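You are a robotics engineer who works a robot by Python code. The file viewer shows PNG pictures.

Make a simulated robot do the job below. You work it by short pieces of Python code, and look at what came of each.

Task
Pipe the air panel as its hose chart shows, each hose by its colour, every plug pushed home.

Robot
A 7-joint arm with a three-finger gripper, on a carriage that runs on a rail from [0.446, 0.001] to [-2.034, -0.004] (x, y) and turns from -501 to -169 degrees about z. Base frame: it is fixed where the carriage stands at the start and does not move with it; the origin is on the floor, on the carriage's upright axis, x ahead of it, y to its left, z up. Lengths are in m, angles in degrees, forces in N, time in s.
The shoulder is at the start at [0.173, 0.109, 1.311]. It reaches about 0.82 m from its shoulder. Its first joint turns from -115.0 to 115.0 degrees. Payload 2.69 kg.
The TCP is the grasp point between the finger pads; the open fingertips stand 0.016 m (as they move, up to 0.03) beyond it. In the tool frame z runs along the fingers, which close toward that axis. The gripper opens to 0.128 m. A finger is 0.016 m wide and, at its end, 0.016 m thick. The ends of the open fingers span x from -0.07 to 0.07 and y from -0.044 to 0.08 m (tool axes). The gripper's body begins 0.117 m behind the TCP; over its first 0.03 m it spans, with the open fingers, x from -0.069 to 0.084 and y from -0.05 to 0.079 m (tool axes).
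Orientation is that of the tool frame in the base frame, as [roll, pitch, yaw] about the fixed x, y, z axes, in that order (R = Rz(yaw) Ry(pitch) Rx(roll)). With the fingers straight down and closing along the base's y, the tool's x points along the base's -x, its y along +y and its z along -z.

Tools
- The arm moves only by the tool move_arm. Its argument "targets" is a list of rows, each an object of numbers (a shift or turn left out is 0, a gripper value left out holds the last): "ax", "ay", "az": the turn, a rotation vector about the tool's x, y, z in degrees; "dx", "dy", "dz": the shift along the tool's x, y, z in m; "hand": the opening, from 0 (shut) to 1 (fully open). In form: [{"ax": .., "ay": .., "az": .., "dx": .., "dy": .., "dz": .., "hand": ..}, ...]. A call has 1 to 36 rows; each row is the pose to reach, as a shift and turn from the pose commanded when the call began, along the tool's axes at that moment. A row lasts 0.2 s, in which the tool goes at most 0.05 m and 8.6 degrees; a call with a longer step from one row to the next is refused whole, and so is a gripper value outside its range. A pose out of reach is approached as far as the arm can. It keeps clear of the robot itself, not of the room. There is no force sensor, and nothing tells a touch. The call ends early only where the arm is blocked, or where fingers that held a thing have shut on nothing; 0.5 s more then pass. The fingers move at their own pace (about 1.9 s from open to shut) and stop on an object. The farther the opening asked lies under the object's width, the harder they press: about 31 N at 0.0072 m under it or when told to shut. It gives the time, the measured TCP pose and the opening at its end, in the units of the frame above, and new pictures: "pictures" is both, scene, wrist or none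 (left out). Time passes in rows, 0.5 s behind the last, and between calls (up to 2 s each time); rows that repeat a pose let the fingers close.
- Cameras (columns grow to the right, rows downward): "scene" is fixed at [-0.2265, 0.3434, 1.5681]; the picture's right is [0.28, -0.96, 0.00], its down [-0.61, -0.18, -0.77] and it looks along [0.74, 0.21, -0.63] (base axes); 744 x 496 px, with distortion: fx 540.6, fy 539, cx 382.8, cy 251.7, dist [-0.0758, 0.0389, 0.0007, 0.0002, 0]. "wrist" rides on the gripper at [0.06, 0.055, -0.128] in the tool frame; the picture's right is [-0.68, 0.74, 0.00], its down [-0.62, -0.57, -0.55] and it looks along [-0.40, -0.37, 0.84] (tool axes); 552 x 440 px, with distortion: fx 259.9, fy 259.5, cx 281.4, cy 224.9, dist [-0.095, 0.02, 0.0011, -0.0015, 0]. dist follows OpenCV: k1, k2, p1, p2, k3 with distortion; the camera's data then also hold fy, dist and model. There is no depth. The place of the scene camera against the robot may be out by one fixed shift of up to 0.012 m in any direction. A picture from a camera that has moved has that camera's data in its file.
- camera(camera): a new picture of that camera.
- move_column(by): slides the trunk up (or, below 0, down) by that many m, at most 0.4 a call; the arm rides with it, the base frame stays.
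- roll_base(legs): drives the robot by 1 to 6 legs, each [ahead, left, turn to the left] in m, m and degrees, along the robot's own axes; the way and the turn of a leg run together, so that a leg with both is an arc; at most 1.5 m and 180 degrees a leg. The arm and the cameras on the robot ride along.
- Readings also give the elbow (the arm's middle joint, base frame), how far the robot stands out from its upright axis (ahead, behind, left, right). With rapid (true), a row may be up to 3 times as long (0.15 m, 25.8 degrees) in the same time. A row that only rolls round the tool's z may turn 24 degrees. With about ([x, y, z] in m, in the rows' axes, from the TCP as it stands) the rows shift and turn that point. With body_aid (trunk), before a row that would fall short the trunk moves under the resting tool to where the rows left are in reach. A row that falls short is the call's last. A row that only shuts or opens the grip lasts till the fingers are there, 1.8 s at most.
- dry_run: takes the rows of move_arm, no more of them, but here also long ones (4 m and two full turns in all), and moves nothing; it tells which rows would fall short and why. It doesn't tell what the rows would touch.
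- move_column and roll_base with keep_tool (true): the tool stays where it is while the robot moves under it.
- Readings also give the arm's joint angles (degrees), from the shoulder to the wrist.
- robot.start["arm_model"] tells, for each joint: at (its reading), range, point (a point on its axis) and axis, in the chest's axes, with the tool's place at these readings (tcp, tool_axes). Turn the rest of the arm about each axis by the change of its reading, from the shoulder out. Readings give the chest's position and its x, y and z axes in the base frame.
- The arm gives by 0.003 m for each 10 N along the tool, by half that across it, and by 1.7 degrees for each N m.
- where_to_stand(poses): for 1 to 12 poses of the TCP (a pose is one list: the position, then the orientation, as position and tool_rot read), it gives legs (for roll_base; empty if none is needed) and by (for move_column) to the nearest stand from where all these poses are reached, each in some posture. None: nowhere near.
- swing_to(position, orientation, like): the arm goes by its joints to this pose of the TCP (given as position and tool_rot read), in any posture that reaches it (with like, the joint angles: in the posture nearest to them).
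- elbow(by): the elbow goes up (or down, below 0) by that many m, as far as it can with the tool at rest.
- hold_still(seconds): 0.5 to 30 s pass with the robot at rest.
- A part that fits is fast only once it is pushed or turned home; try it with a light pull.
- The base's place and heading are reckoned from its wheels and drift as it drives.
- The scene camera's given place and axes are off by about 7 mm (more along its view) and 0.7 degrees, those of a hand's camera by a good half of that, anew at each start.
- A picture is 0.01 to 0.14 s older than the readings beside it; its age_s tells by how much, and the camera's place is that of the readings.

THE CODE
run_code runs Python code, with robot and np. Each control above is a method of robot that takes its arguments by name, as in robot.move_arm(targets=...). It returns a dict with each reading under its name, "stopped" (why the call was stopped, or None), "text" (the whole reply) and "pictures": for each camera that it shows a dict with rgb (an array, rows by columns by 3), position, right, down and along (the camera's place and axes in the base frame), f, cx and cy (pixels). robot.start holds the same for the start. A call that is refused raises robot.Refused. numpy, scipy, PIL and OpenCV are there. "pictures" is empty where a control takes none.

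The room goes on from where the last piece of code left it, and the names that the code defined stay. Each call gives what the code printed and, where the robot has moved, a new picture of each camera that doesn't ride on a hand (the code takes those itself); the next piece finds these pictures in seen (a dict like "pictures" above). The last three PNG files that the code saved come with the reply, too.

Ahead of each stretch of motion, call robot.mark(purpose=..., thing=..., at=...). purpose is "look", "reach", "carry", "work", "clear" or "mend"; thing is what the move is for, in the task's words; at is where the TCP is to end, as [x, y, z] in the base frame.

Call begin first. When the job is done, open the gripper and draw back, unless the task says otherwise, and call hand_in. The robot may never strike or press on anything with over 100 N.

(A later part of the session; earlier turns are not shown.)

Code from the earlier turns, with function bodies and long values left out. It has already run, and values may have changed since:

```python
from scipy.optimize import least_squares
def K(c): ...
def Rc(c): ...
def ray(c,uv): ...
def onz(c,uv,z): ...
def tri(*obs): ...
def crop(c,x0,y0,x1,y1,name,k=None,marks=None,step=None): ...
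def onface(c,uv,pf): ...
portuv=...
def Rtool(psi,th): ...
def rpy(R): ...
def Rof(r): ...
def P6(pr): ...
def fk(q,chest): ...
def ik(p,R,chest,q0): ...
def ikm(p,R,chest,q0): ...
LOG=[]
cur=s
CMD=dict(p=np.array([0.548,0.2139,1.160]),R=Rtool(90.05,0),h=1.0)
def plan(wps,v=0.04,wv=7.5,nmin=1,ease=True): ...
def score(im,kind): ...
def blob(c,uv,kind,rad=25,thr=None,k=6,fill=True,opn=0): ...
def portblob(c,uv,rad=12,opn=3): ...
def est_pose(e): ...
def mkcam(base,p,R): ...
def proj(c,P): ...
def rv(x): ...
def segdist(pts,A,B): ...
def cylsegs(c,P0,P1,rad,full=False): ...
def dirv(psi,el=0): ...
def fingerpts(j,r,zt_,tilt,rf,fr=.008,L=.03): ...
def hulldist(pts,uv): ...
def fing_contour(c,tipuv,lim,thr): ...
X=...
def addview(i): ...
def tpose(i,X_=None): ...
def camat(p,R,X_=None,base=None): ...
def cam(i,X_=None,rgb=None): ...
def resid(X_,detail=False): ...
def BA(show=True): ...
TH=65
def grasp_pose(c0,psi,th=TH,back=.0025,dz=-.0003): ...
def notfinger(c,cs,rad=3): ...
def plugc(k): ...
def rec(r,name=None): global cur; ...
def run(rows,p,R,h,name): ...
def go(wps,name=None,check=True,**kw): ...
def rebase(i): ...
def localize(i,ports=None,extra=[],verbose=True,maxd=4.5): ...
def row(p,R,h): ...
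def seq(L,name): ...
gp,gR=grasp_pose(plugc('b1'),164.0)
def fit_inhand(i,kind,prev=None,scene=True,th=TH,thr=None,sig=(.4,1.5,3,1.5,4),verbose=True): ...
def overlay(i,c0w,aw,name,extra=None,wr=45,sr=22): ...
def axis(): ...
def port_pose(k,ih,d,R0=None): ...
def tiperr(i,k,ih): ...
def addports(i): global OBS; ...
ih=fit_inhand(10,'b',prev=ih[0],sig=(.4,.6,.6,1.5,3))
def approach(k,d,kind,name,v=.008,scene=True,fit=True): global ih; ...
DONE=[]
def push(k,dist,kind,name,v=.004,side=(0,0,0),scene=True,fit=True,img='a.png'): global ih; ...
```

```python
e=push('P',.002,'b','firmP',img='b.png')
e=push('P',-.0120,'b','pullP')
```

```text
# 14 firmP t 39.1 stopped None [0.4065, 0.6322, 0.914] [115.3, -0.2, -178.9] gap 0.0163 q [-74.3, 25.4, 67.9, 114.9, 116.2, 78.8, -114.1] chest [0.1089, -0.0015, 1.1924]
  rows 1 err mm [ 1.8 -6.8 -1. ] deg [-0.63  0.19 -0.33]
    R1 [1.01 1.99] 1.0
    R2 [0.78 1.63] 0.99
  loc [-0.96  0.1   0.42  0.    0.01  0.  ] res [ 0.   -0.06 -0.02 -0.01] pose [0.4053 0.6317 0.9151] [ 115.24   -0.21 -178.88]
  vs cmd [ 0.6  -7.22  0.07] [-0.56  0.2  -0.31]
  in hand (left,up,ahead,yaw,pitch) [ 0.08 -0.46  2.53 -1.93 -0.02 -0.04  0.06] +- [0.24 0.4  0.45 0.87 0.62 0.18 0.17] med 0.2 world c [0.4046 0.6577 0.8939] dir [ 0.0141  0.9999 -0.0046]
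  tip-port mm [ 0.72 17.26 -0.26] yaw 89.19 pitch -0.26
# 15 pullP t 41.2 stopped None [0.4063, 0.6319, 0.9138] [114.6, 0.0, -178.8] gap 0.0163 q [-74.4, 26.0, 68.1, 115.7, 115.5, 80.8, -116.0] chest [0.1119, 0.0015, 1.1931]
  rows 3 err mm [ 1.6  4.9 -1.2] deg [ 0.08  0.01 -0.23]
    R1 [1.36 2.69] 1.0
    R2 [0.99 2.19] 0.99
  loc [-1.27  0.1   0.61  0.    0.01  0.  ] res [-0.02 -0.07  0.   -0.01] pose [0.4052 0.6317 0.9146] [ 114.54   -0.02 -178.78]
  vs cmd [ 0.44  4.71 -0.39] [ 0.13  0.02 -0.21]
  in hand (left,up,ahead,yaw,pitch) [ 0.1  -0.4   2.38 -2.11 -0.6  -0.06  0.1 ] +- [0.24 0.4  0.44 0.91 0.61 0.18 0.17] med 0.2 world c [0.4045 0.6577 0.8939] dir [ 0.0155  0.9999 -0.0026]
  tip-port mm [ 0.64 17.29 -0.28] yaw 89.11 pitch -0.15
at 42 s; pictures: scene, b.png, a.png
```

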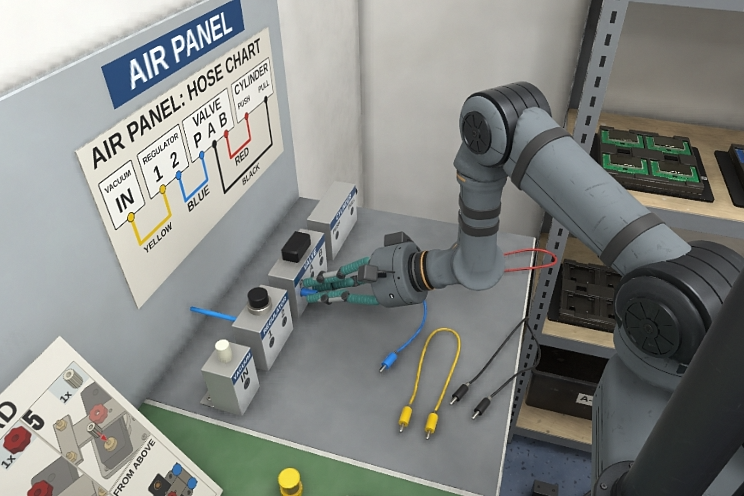

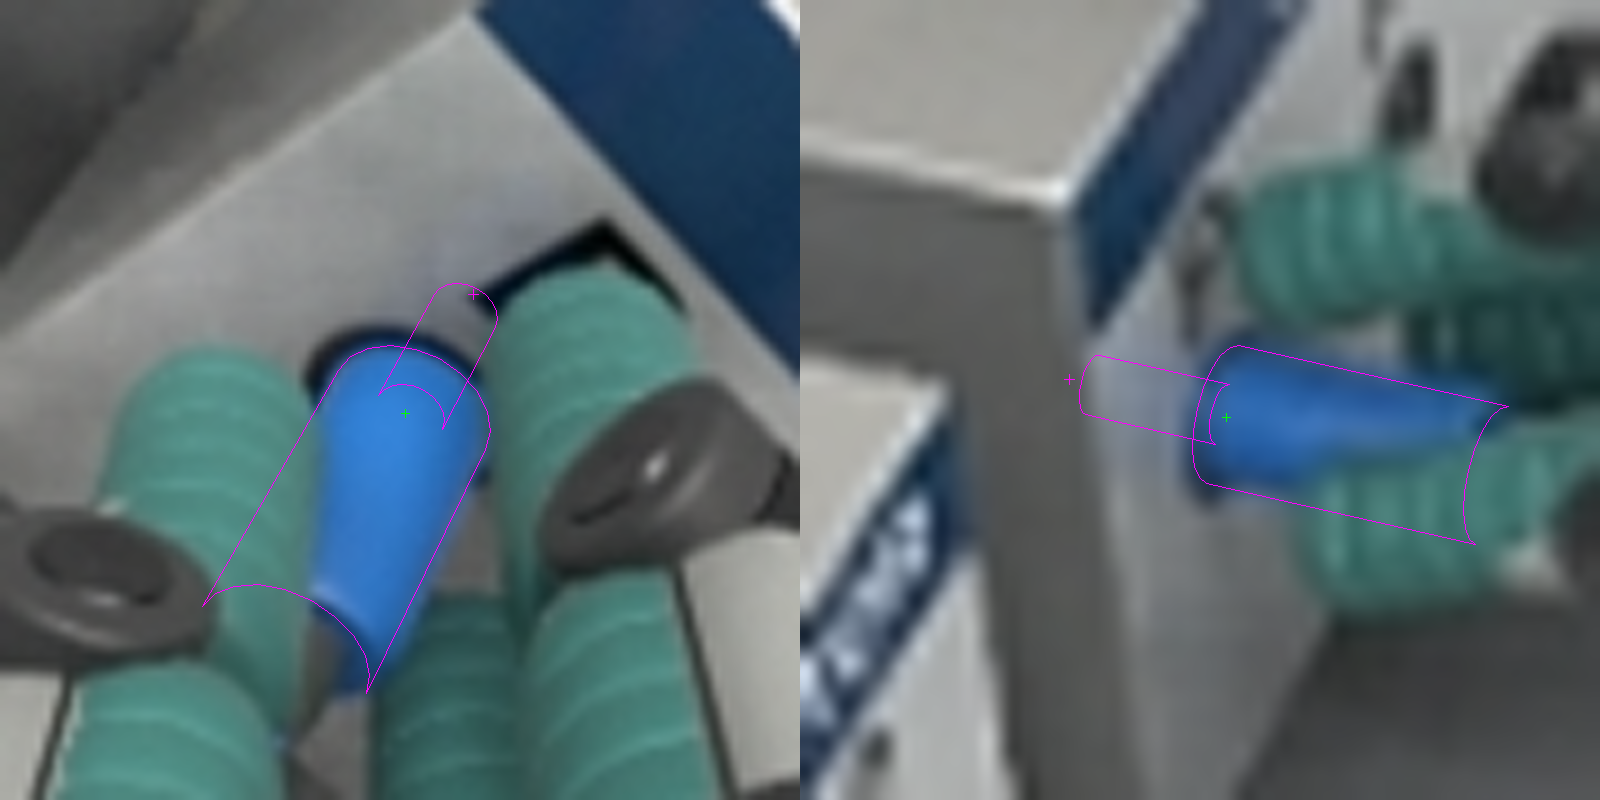

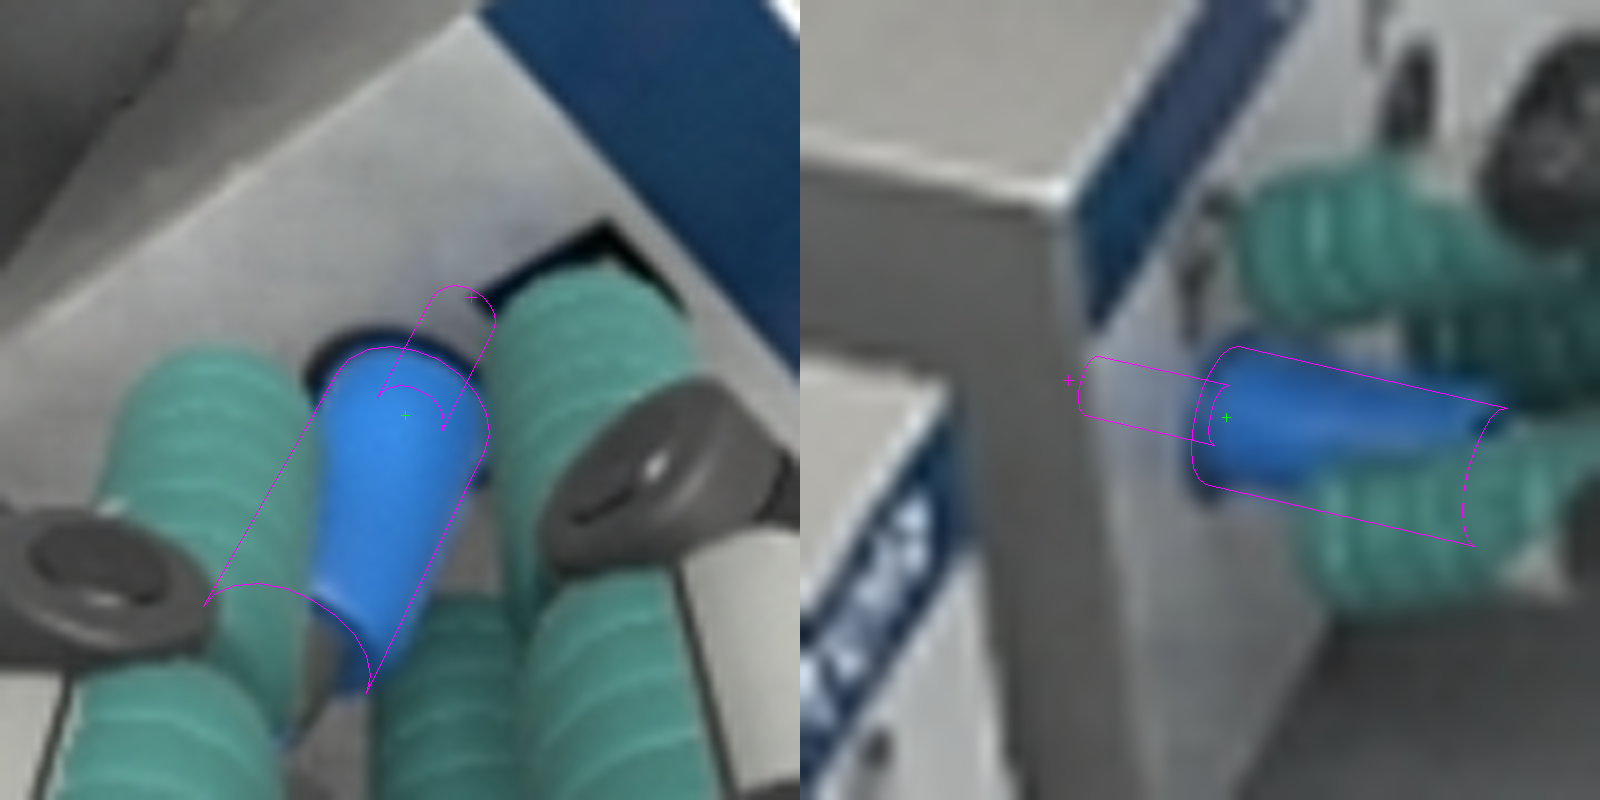

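```python
e=push('P',-.0025,'b','pull2P')
print(cur['text'])
c=cam('S',rgb=e['S']['rgb'])
def fit_table(kind,views,c0,psi,thr=None,free_z=False,verbose=True):
    """views: list of cameras with rgb"""
    h=X['dim'][1]/2000;rad=X['dim'][0]/1000;ob=[]
    for c in views:
        sc=c['f']>400;uv=proj(c,c0)[0];px=c['f']*.03/np.linalg.norm(c0-c['position'])
        cs=blob(c,uv,kind,opn=3 if sc else 5,rad=int(px*1.1)+4,thr=thr)[1];ob.append((c,notfinger(c,cs,1 if sc else 2)[::6],sc))
    def f(x):
        P=x[:3]/1000;a=dirv(x[3],x[4])*h
        return np.concatenate([[(x[2]-X['zp'][0])/(10 if free_z else .3),x[4]/(20 if free_z else .5)]]+[segdist(cs,*cylsegs(c,P-a,P+a,rad,sc or kind=='k'))/.7 for c,cs,sc in ob])
    r=least_squares(f,np.r_[c0*1000,psi,0],loss='soft_l1');r=least_squares(f,r.x,loss='cauchy',f_scale=1.5)
    if verbose: print('  plug',r.x.round(2),'+-',np.sqrt(np.diag(np.linalg.pinv(r.jac.T@r.jac))).round(2),'med',np.median(r.fun[2:]).round(2))
    return r.x[:3]/1000,r.x[3],r.x[4]
print(X['pl_b2'])
pc=fit_table('b',[c],plugc('b2'),164)
```

```text
# 16 pull2P t 44.4 stopped None [0.4062, 0.6293, 0.9153] [114.5, -0.1, -179.0] gap 0.016 q [-74.4, 26.2, 68.2, 116.1, 115.3, 81.5, -116.5] chest [0.112, 0.0018, 1.1931]
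  rows 1 err mm [1.5 4.8 0.3] deg [ 0.18  0.11 -0.43]
    R1 [ 0.55 -0.13] 1.03
    R2 [0.67 0.15] 1.02
  loc [-0.31  0.02 -0.34 -0.   -0.01  0.  ] res [ 0.03  0.09 -0.07 -0.11] pose [0.4051 0.6295 0.9152] [ 114.46   -0.07 -178.96]
  vs cmd [0.34 5.02 0.15] [ 0.22  0.07 -0.39]
  in hand (left,up,ahead,yaw,pitch) [ 0.05 -0.53  2.54 -2.16 -0.9   0.03  0.06] +- [0.24 0.4  0.45 0.88 0.63 0.18 0.16] med 0.24 world c [0.4045 0.6557 0.8943] dir [ 0.0197  0.9998 -0.0063]
  tip-port mm [ 0.78 15.29  0.05] yaw 88.87 pitch -0.36
time_s: 44.4
position: [0.4062, 0.6293, 0.9153]
tool_rot: [114.5, -0.1, -179.0]
finger_gap: 0.016
joint angles: [-74.4, 26.2, 68.2, 116.1, 115.3, 81.5, -116.5]
elbow: [0.4009, 0.3591, 1.2659]
joints allow a turn about the tool's z of: [290.0, -60.0]
trunk travel left (down, up): [-0.808, 0.182]
robot x, y, heading: [0.1075, -0.0012, 0.0]
stands out: [0.546, 2.354, 0.665, 0.218]
chest position: [0.112, 0.0018, 1.1931]
chest axes: [[1.0, 0.0016, -0.0005], [-0.0016, 1.0, -0.0017], [0.0005, 0.0017, 1.0]]
[330.1446 487.5159 164.5518]
  plug [329.49 487.93 854.29 164.93   0.06] +- [0.49 0.3  0.3  2.12 0.49] med 0.33
at 45 s; pictures: scene, a.png
```

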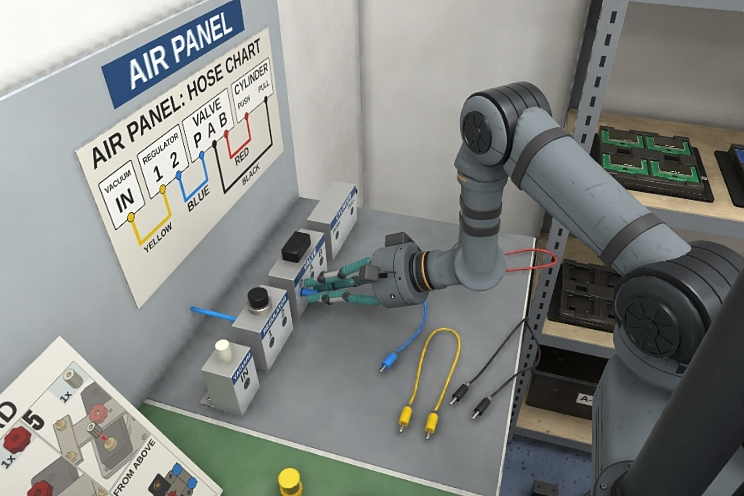

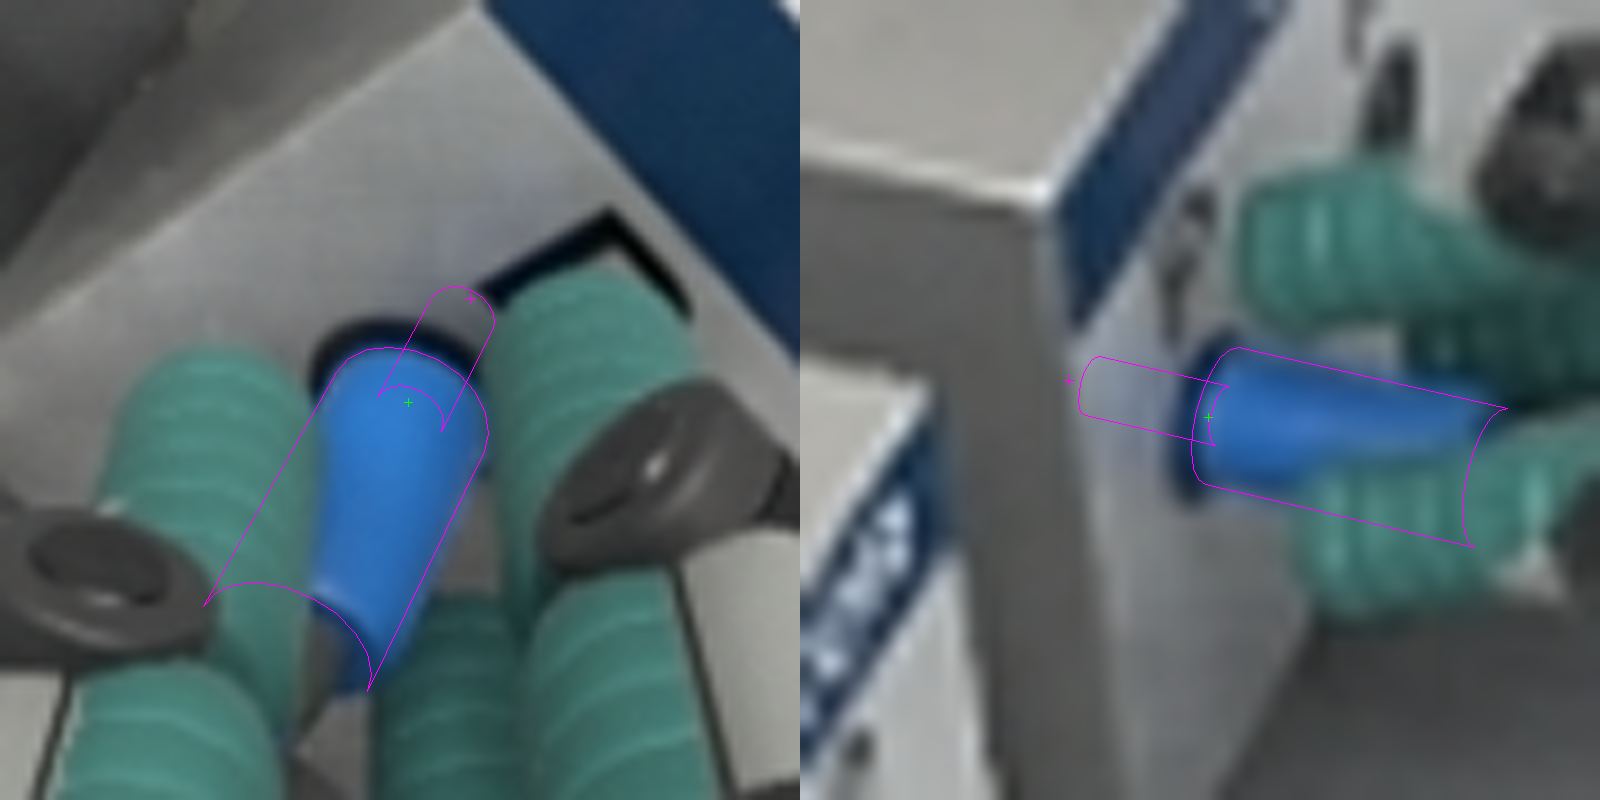

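```python
e=push('P',.0183,'b','home2P',side=(-.0003,0,0))
```

```text
# 17 home2P t 48.5 stopped None [0.4058, 0.6319, 0.9148] [115.6, -0.3, -178.9] gap 0.0162 q [-74.3, 25.2, 67.7, 114.7, 116.5, 78.2, -113.5] chest [0.11, -0.0024, 1.1927]
  rows 5 err mm [  1.4 -10.9  -0.2] deg [-0.93  0.28 -0.33]
    R1 [0.24 0.89] 1.01
    R2 [0.16 0.69] 0.99
  loc [-0.33  0.07  0.26  0.    0.01 -0.  ] res [ 0.   -0.04 -0.01  0.01] pose [0.405  0.6319 0.9154] [ 115.55   -0.31 -178.9 ]
  vs cmd [  0.64 -10.83   0.35] [-0.88  0.3  -0.32]
  in hand (left,up,ahead,yaw,pitch) [ 0.06 -0.43  2.39 -2.29  0.31 -0.06  0.05] +- [0.24 0.4  0.45 0.87 0.64 0.18 0.16] med 0.21 world c [0.4044 0.6576 0.8941] dir [ 0.0206  0.9998 -0.0043]
  tip-port mm [ 0.65 17.19 -0.08] yaw 88.82 pitch -0.25
at 49 s; pictures: scene, a.png
```

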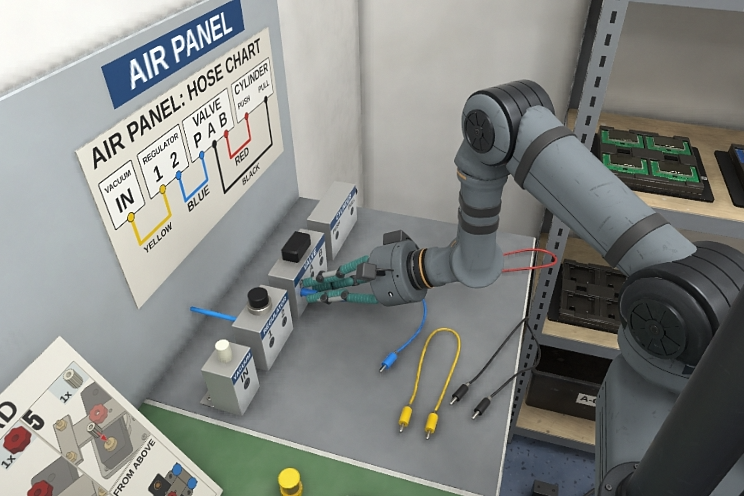

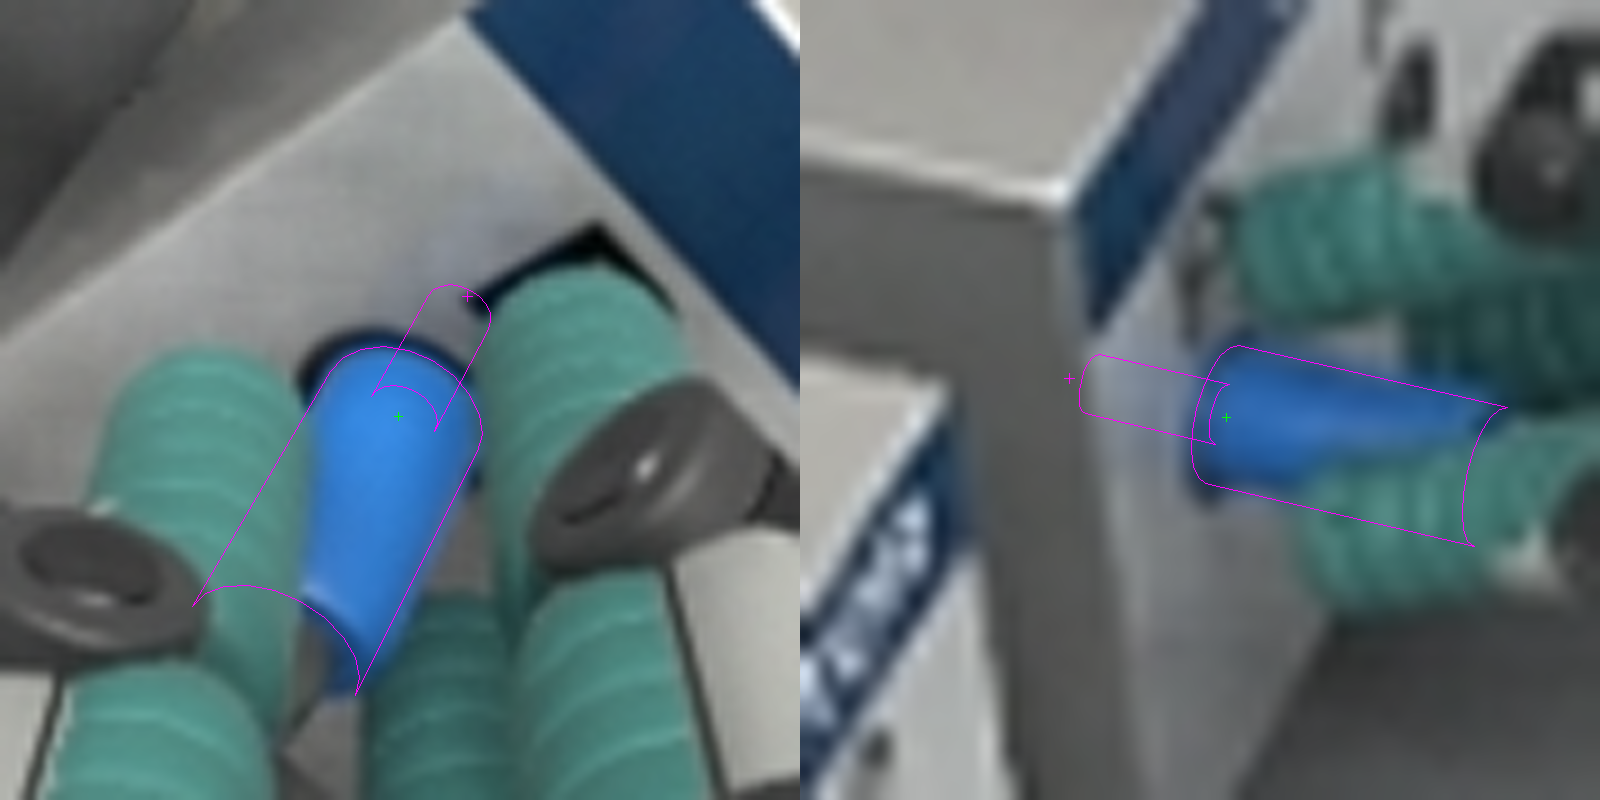

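```python
e=push('P',-.0138,'b','pull3P',v=.006)
```

```text
# 18 pull3P t 52.1 stopped None [0.4057, 0.6318, 0.9143] [114.9, 0.0, -179.0] gap 0.0162 q [-74.3, 25.7, 67.9, 115.6, 115.8, 80.1, -115.3] chest [0.1096, 0.0016, 1.1934]
  rows 3 err mm [ 1.3  2.8 -0.7] deg [-0.22 -0.   -0.43]
    R1 [0.94 1.55] 1.01
    R2 [0.58 1.2 ] 1.0
  loc [-0.71 -0.07  0.41  0.    0.01  0.01] res [-0.06 -0.05  0.04  0.  ] pose [0.4049 0.6317 0.9147] [ 114.87   -0.03 -178.91]
  vs cmd [ 0.46  2.68 -0.31] [-0.19  0.03 -0.34]
  in hand (left,up,ahead,yaw,pitch) [ 0.1  -0.3   2.36 -2.5   0.08 -0.06  0.13] +- [0.24 0.41 0.45 0.86 0.64 0.18 0.18] med 0.22 world c [0.4043 0.6576 0.8939] dir [0.0248 0.9997 0.0036]
  tip-port mm [ 0.69 17.12 -0.06] yaw 88.58 pitch 0.21
at 53 s; pictures: scene, a.png
```

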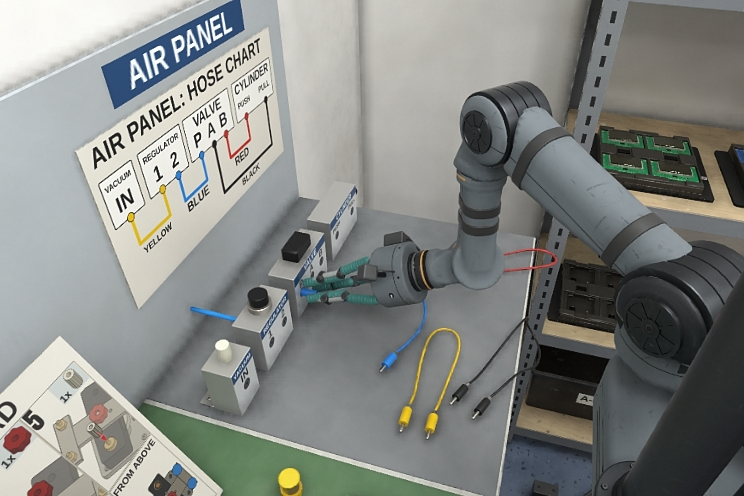

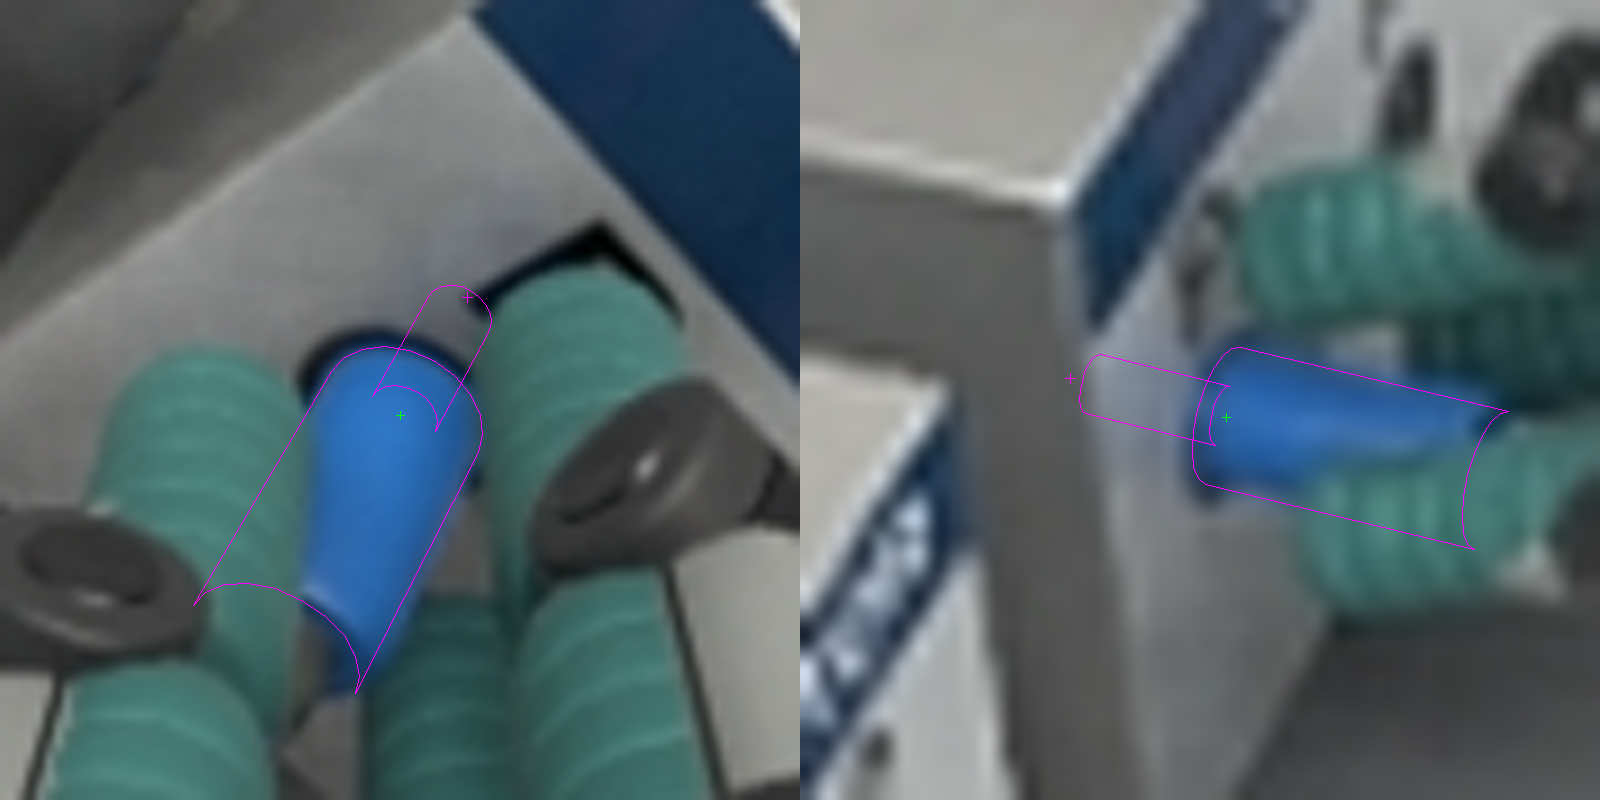

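```python
HO=.030/.128
def release(k,thing,up=.035,back=.03,dx=0):
    p0_,R=CMD['p'],CMD['R'];n=axis()
    end=p0_-n*back+[dx,0,up]
    robot.mark(purpose='clear',thing=thing,at=[float(x) for x in end])
    e=seq([(p0_,R,HO),(p0_-n*.002+[0,0,.003],R,HO),(p0_-n*back*.3+[0,0,up*.42],R,HO),(p0_-n*back*.65+[dx*.3,0,up*.78],R,HO),(end,R,HO)],'rel'+k)
    DONE.append(k);return e
def hover_pose(c0,psi,**kw):
    gp,gR=grasp_pose(c0,psi,**kw);return gp-dirv(psi)*.008+[0,0,.020],gR
e=release('P','blue hose plug in VALVE P')
localize(e['i'],ports=[x for x in portuv if x not in DONE])
fit_table('b',[cam(e['i']),cam('S',rgb=e['S']['rgb'])],X['p_P']/1000-axis()*.014,90,free_z=True)
overlay(e['i'],X['p_P']/1000-axis()*.0144,axis(),'b.png')
c0,psi,_=fit_table('b',[cam('S',rgb=e['S']['rgb'])],plugc('b2'),164.5);psi=164.6
robot.mark(purpose='reach',thing='second blue hose plug',at=[float(x) for x in grasp_pose(c0,psi)[0]])
e=go([([.385,.53,.945],Rtool(130,TH)),hover_pose(c0,psi)],'hoverB2',v=.035,wv=7)
localize(e['i'],ports=[x for x in portuv if x not in DONE])
c0,psi,_=fit_table('b',[cam(e['i']),cam('S',rgb=e['S']['rgb'])],c0,psi)
overlay(e['i'],c0,dirv(psi),'a.png')
```

```text
# 19 relP t 54.8 stopped None [0.4056, 0.599, 0.9514] [114.9, 0.0, -179.0] gap 0.0303 q [-73.3, 28.8, 60.2, 126.3, 111.7, 82.6, -118.8] chest [0.1095, 0.0007, 1.1933]
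  rows 5 err mm [1.1 0.  1.4] deg [-0.22 -0.   -0.43]
    R1 [2.09 0.66] 1.01
    R2 [1.88 0.5 ] 1.0
  loc [-1.23 -0.64 -0.36 -0.01  0.    0.02] res [-0.05 -0.02 -0.07  0.02] pose [0.4048 0.5977 0.9519] [ 114.84    0.06 -178.9 ]
  vs cmd [ 0.31 -1.24  1.85] [-0.16 -0.06 -0.32]
  plug [403.49 656.49 895.83  87.33  -4.2 ] +- [0.39 0.55 0.67 1.38 1.88] med 0.22
  plug [329.58 487.93 854.29 164.72   0.08] +- [0.49 0.29 0.3  2.03 0.5 ] med 0.31
# 20 hoverB2 t 57.5 stopped None [0.3642, 0.4759, 0.8948] [115.0, -0.2, -105.7] gap 0.0303 q [-43.2, 0.3, 83.0, 65.3, 20.0, 100.7, -94.1] chest [0.1095, 0.0005, 1.1933]
  rows 11 err mm [ 1.8 -3.   0.2] deg [-0.19  0.05 -0.3 ]
    IN [-0.56  0.27] 0.98
    R1 [-0.6   0.53] 1.0
    R2 [-0.68  0.7 ] 0.99
  loc [-0.54  0.25  0.6   0.02  0.    0.  ] res [ 0.06  0.16  0.01 -0.04  0.04 -0.18] pose [0.3633 0.4767 0.8954] [ 114.95   -0.22 -105.69]
  vs cmd [ 0.89 -2.16  0.85] [-0.2   0.11 -0.29]
  plug [329.58 487.69 854.32 164.16   0.41] +- [0.21 0.17 0.2  0.84 0.57] med 0.17
at 57 s; pictures: scene, b.png, a.png
```

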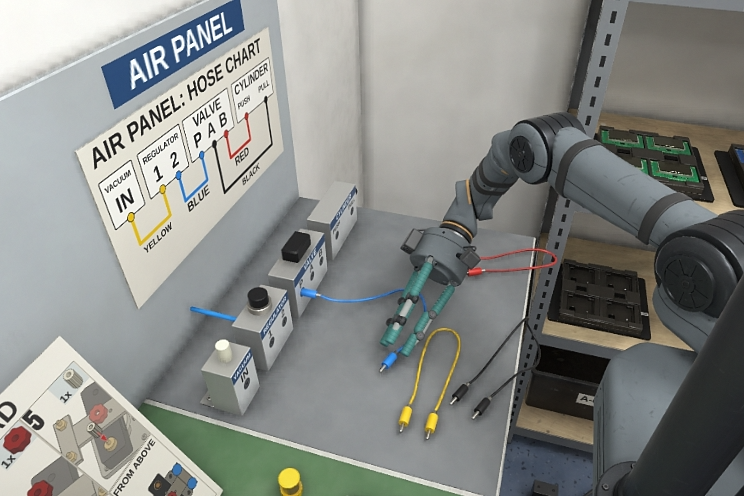

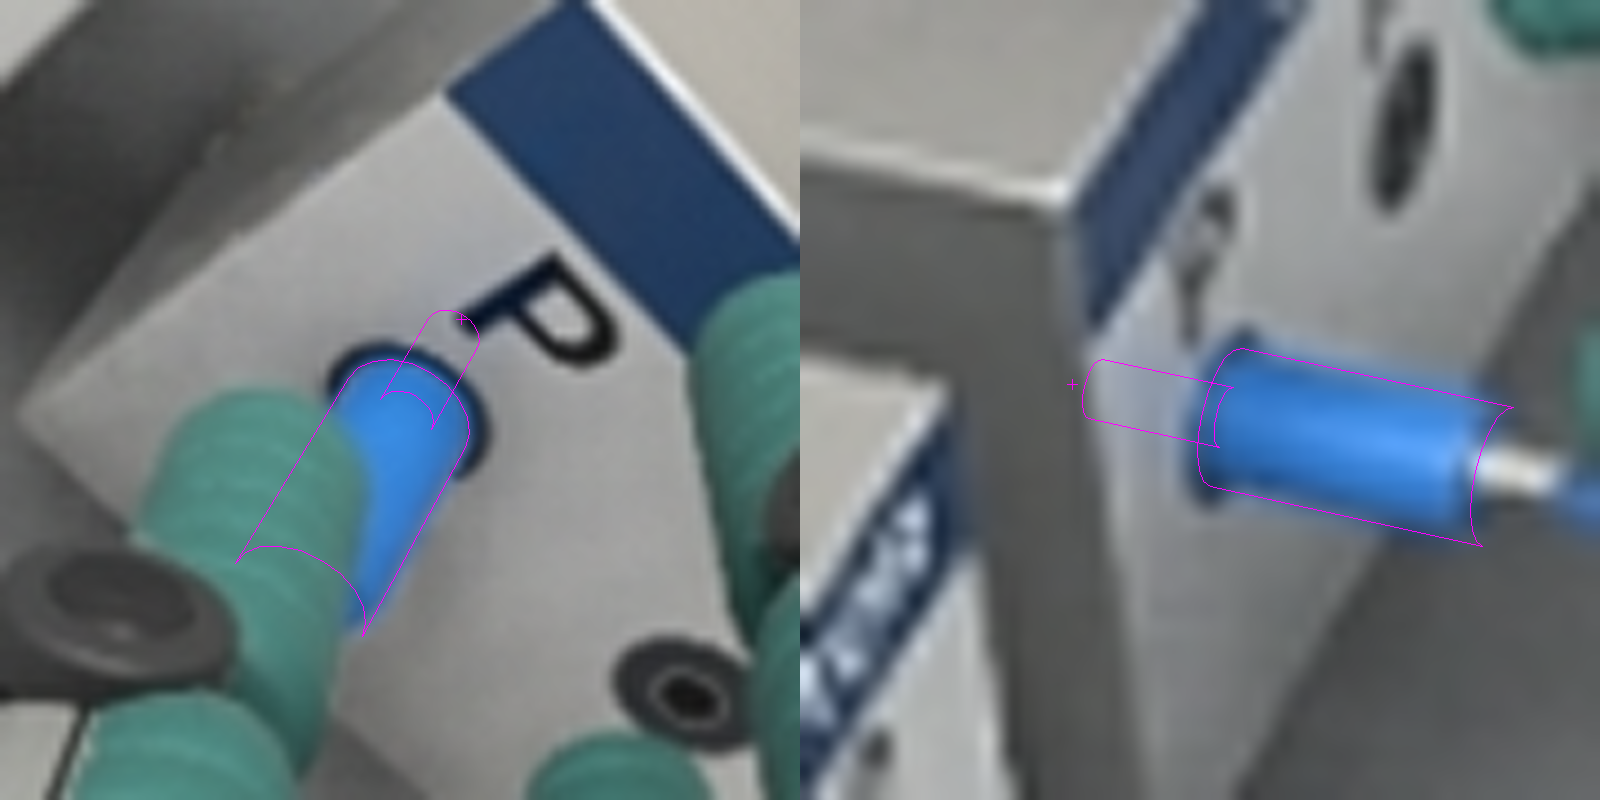

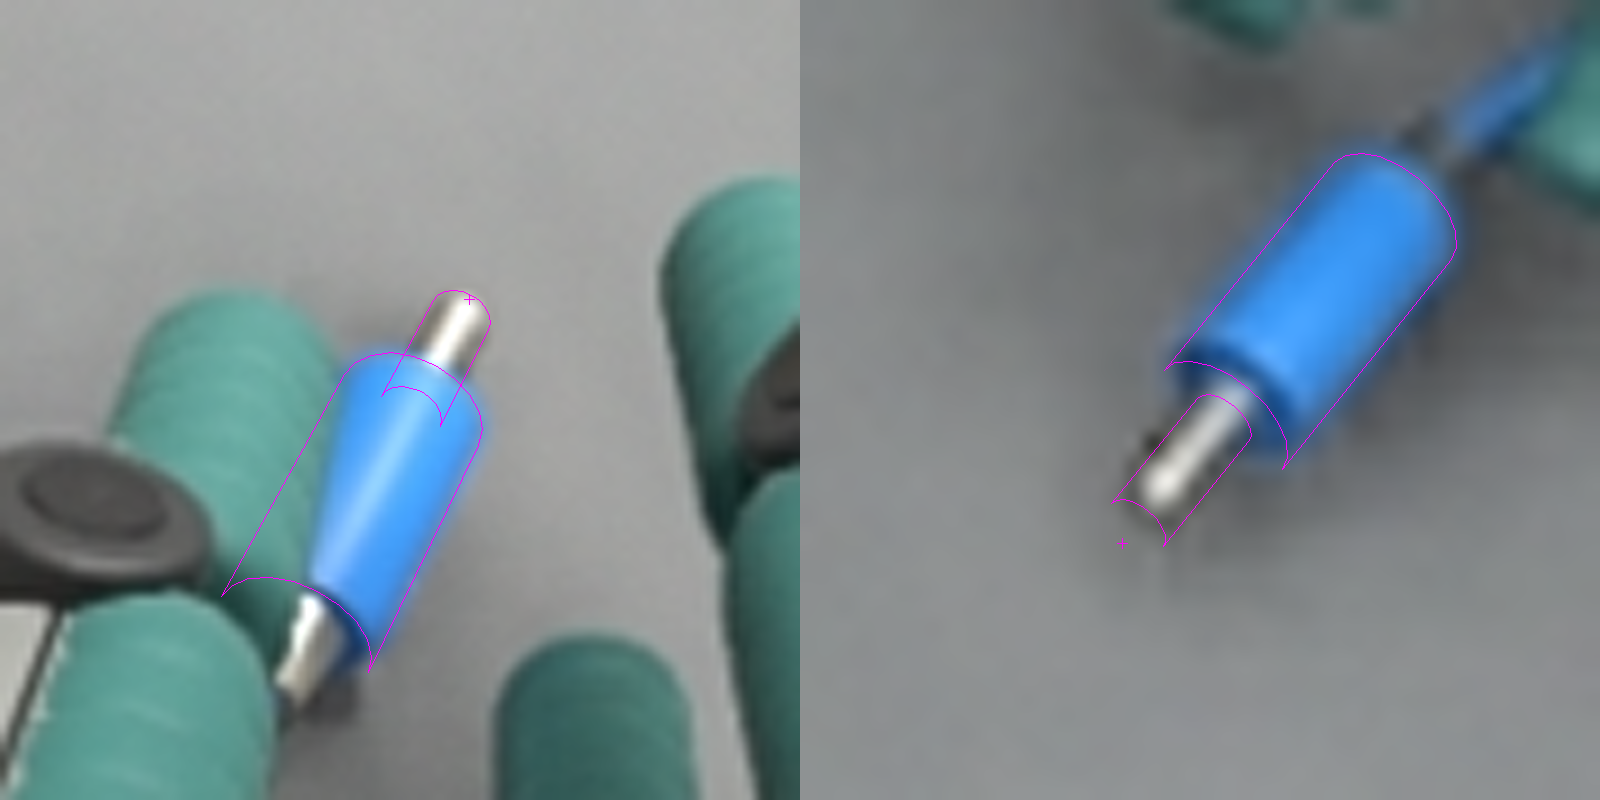

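```python
def free(): return [x for x in portuv if x not in DONE]
def grip(c0,psi,kind,name,scene=True,**kw):
    global ih,gp,gR
    rebase(len(LOG)-1)
    gp,gR=grasp_pose(c0,psi,dz=.0003,**kw);a=dirv(psi)
    e=seq([(gp-a*.004+[0,0,.013],gR,HO),(gp-a*.001+[0,0,.0065],gR,.027/.128),(gp+[0,0,.0025],gR,.0235/.128),(gp,gR,.020/.128),(gp,gR,0)],name)
    p,R=localize(e['i'],ports=free())
    ih=fit_inhand(e['i'],kind,sig=(.6,1,2,2,1),scene=scene)
    overlay(e['i'],p+R@ih[1],R@ih[2],'b.png')
    assert .0145<e['gap']<.019
    return e
def carry(k,kind,thing,mids,name,d=.012,scene=True,v=.03,wv=7):
    global ih
    pp,pR=port_pose(k,ih,d)
    robot.mark(purpose='carry',thing=thing,at=[float(x) for x in port_pose(k,ih,.002)[0]])
    e=go([(CMD['p']+[0,0,.012],CMD['R'])]+[grasp_pose(np.array(m),ps) for m,ps in mids]+[(pp,pR)],name,v=v,wv=wv)
    p,R=localize(e['i'],ports=[x for x in free() if x!=k]);ih=fit_inhand(e['i'],kind,prev=ih[0],sig=(.4,.6,.6,1.5,3),scene=scene);tiperr(e['i'],k,ih)
    overlay(e['i'],p+R@ih[1],R@ih[2],'a.png',extra=[X['p_'+k]/1000])
    crop(e['W'],0,0,552,440,'c.png',k=2)
    return e
e=grip(c0,164.4,'b','gripB2')
e=carry('R2','b','blue hose plug to REGULATOR 2',[([.330,.515,.886],146),([.329,.585,.897],105)],'preR2')
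```

```text
# 21 gripB2 t 63.8 stopped None [0.3548, 0.4816, 0.877] [114.7, 0.0, -105.4] gap 0.0162 q [-43.8, 0.0, 86.7, 62.1, 21.1, 100.1, -94.0] chest [0.1095, 0.0004, 1.1933]
  rows 5 err mm [0.2 0.9 1.8] deg [0.08 0.29 0.2 ]
    IN [ 0.46 -0.32] 1.02
    R1 [ 0.62 -0.05] 1.01
    R2 [0.69 0.12] 1.02
  loc [-0.17  0.06 -0.58 -0.02 -0.01 -0.01] res [ 0.04  0.17 -0.04 -0.01 -0.05 -0.11] pose [0.3546 0.4818 0.8761] [ 114.7    -0.05 -105.49]
  vs cmd [0.01 1.12 0.96] [0.04 0.3  0.11]
  in hand (left,up,ahead,yaw,pitch) [-0.7  -1.39  2.21 -2.57 -1.17  0.1   0.07] +- [0.33 0.43 0.45 1.4  0.72 0.2  0.19] med 0.24 world c [0.3299 0.4894 0.8543] dir [-0.9506  0.3099 -0.0152]
# 22 preR2 t 67.5 stopped None [0.3284, 0.6035, 0.9135] [113.6, 0.1, -177.2] gap 0.0162 q [-80.4, 27.5, 69.3, 128.9, 114.1, 96.9, -131.3] chest [0.1085, -0.0002, 1.1918]
  rows 12 err mm [-0.5  1.3 -2. ] deg [ 0.23 -0.06  0.13]
    IN [0.11 1.09] 1.01
    R1 [0.34 1.21] 1.01
    PUSH [0.48 0.9 ] 0.91
  loc [-0.7   0.75 -0.08  0.    0.03  0.01] res [ 0.04  0.   -0.03 -0.08 -0.08 -0.04] pose [0.3278 0.6042 0.9137] [ 113.63    0.11 -177.15]
  vs cmd [-1.13  2.   -1.78] [ 0.2  -0.07  0.18]
  in hand (left,up,ahead,yaw,pitch) [-0.52 -1.26  2.14 -3.37 -0.06 -0.47  0.19] +- [0.25 0.38 0.42 1.16 0.69 0.35 0.21] med 0.25 world c [0.327  0.6303 0.8925] dir [0.009  0.9997 0.0229]
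  tip-port mm [ -1.01 -10.01  -0.85] yaw 89.48 pitch 1.31
at 68 s; pictures: scene, b.png, a.png, c.png
```

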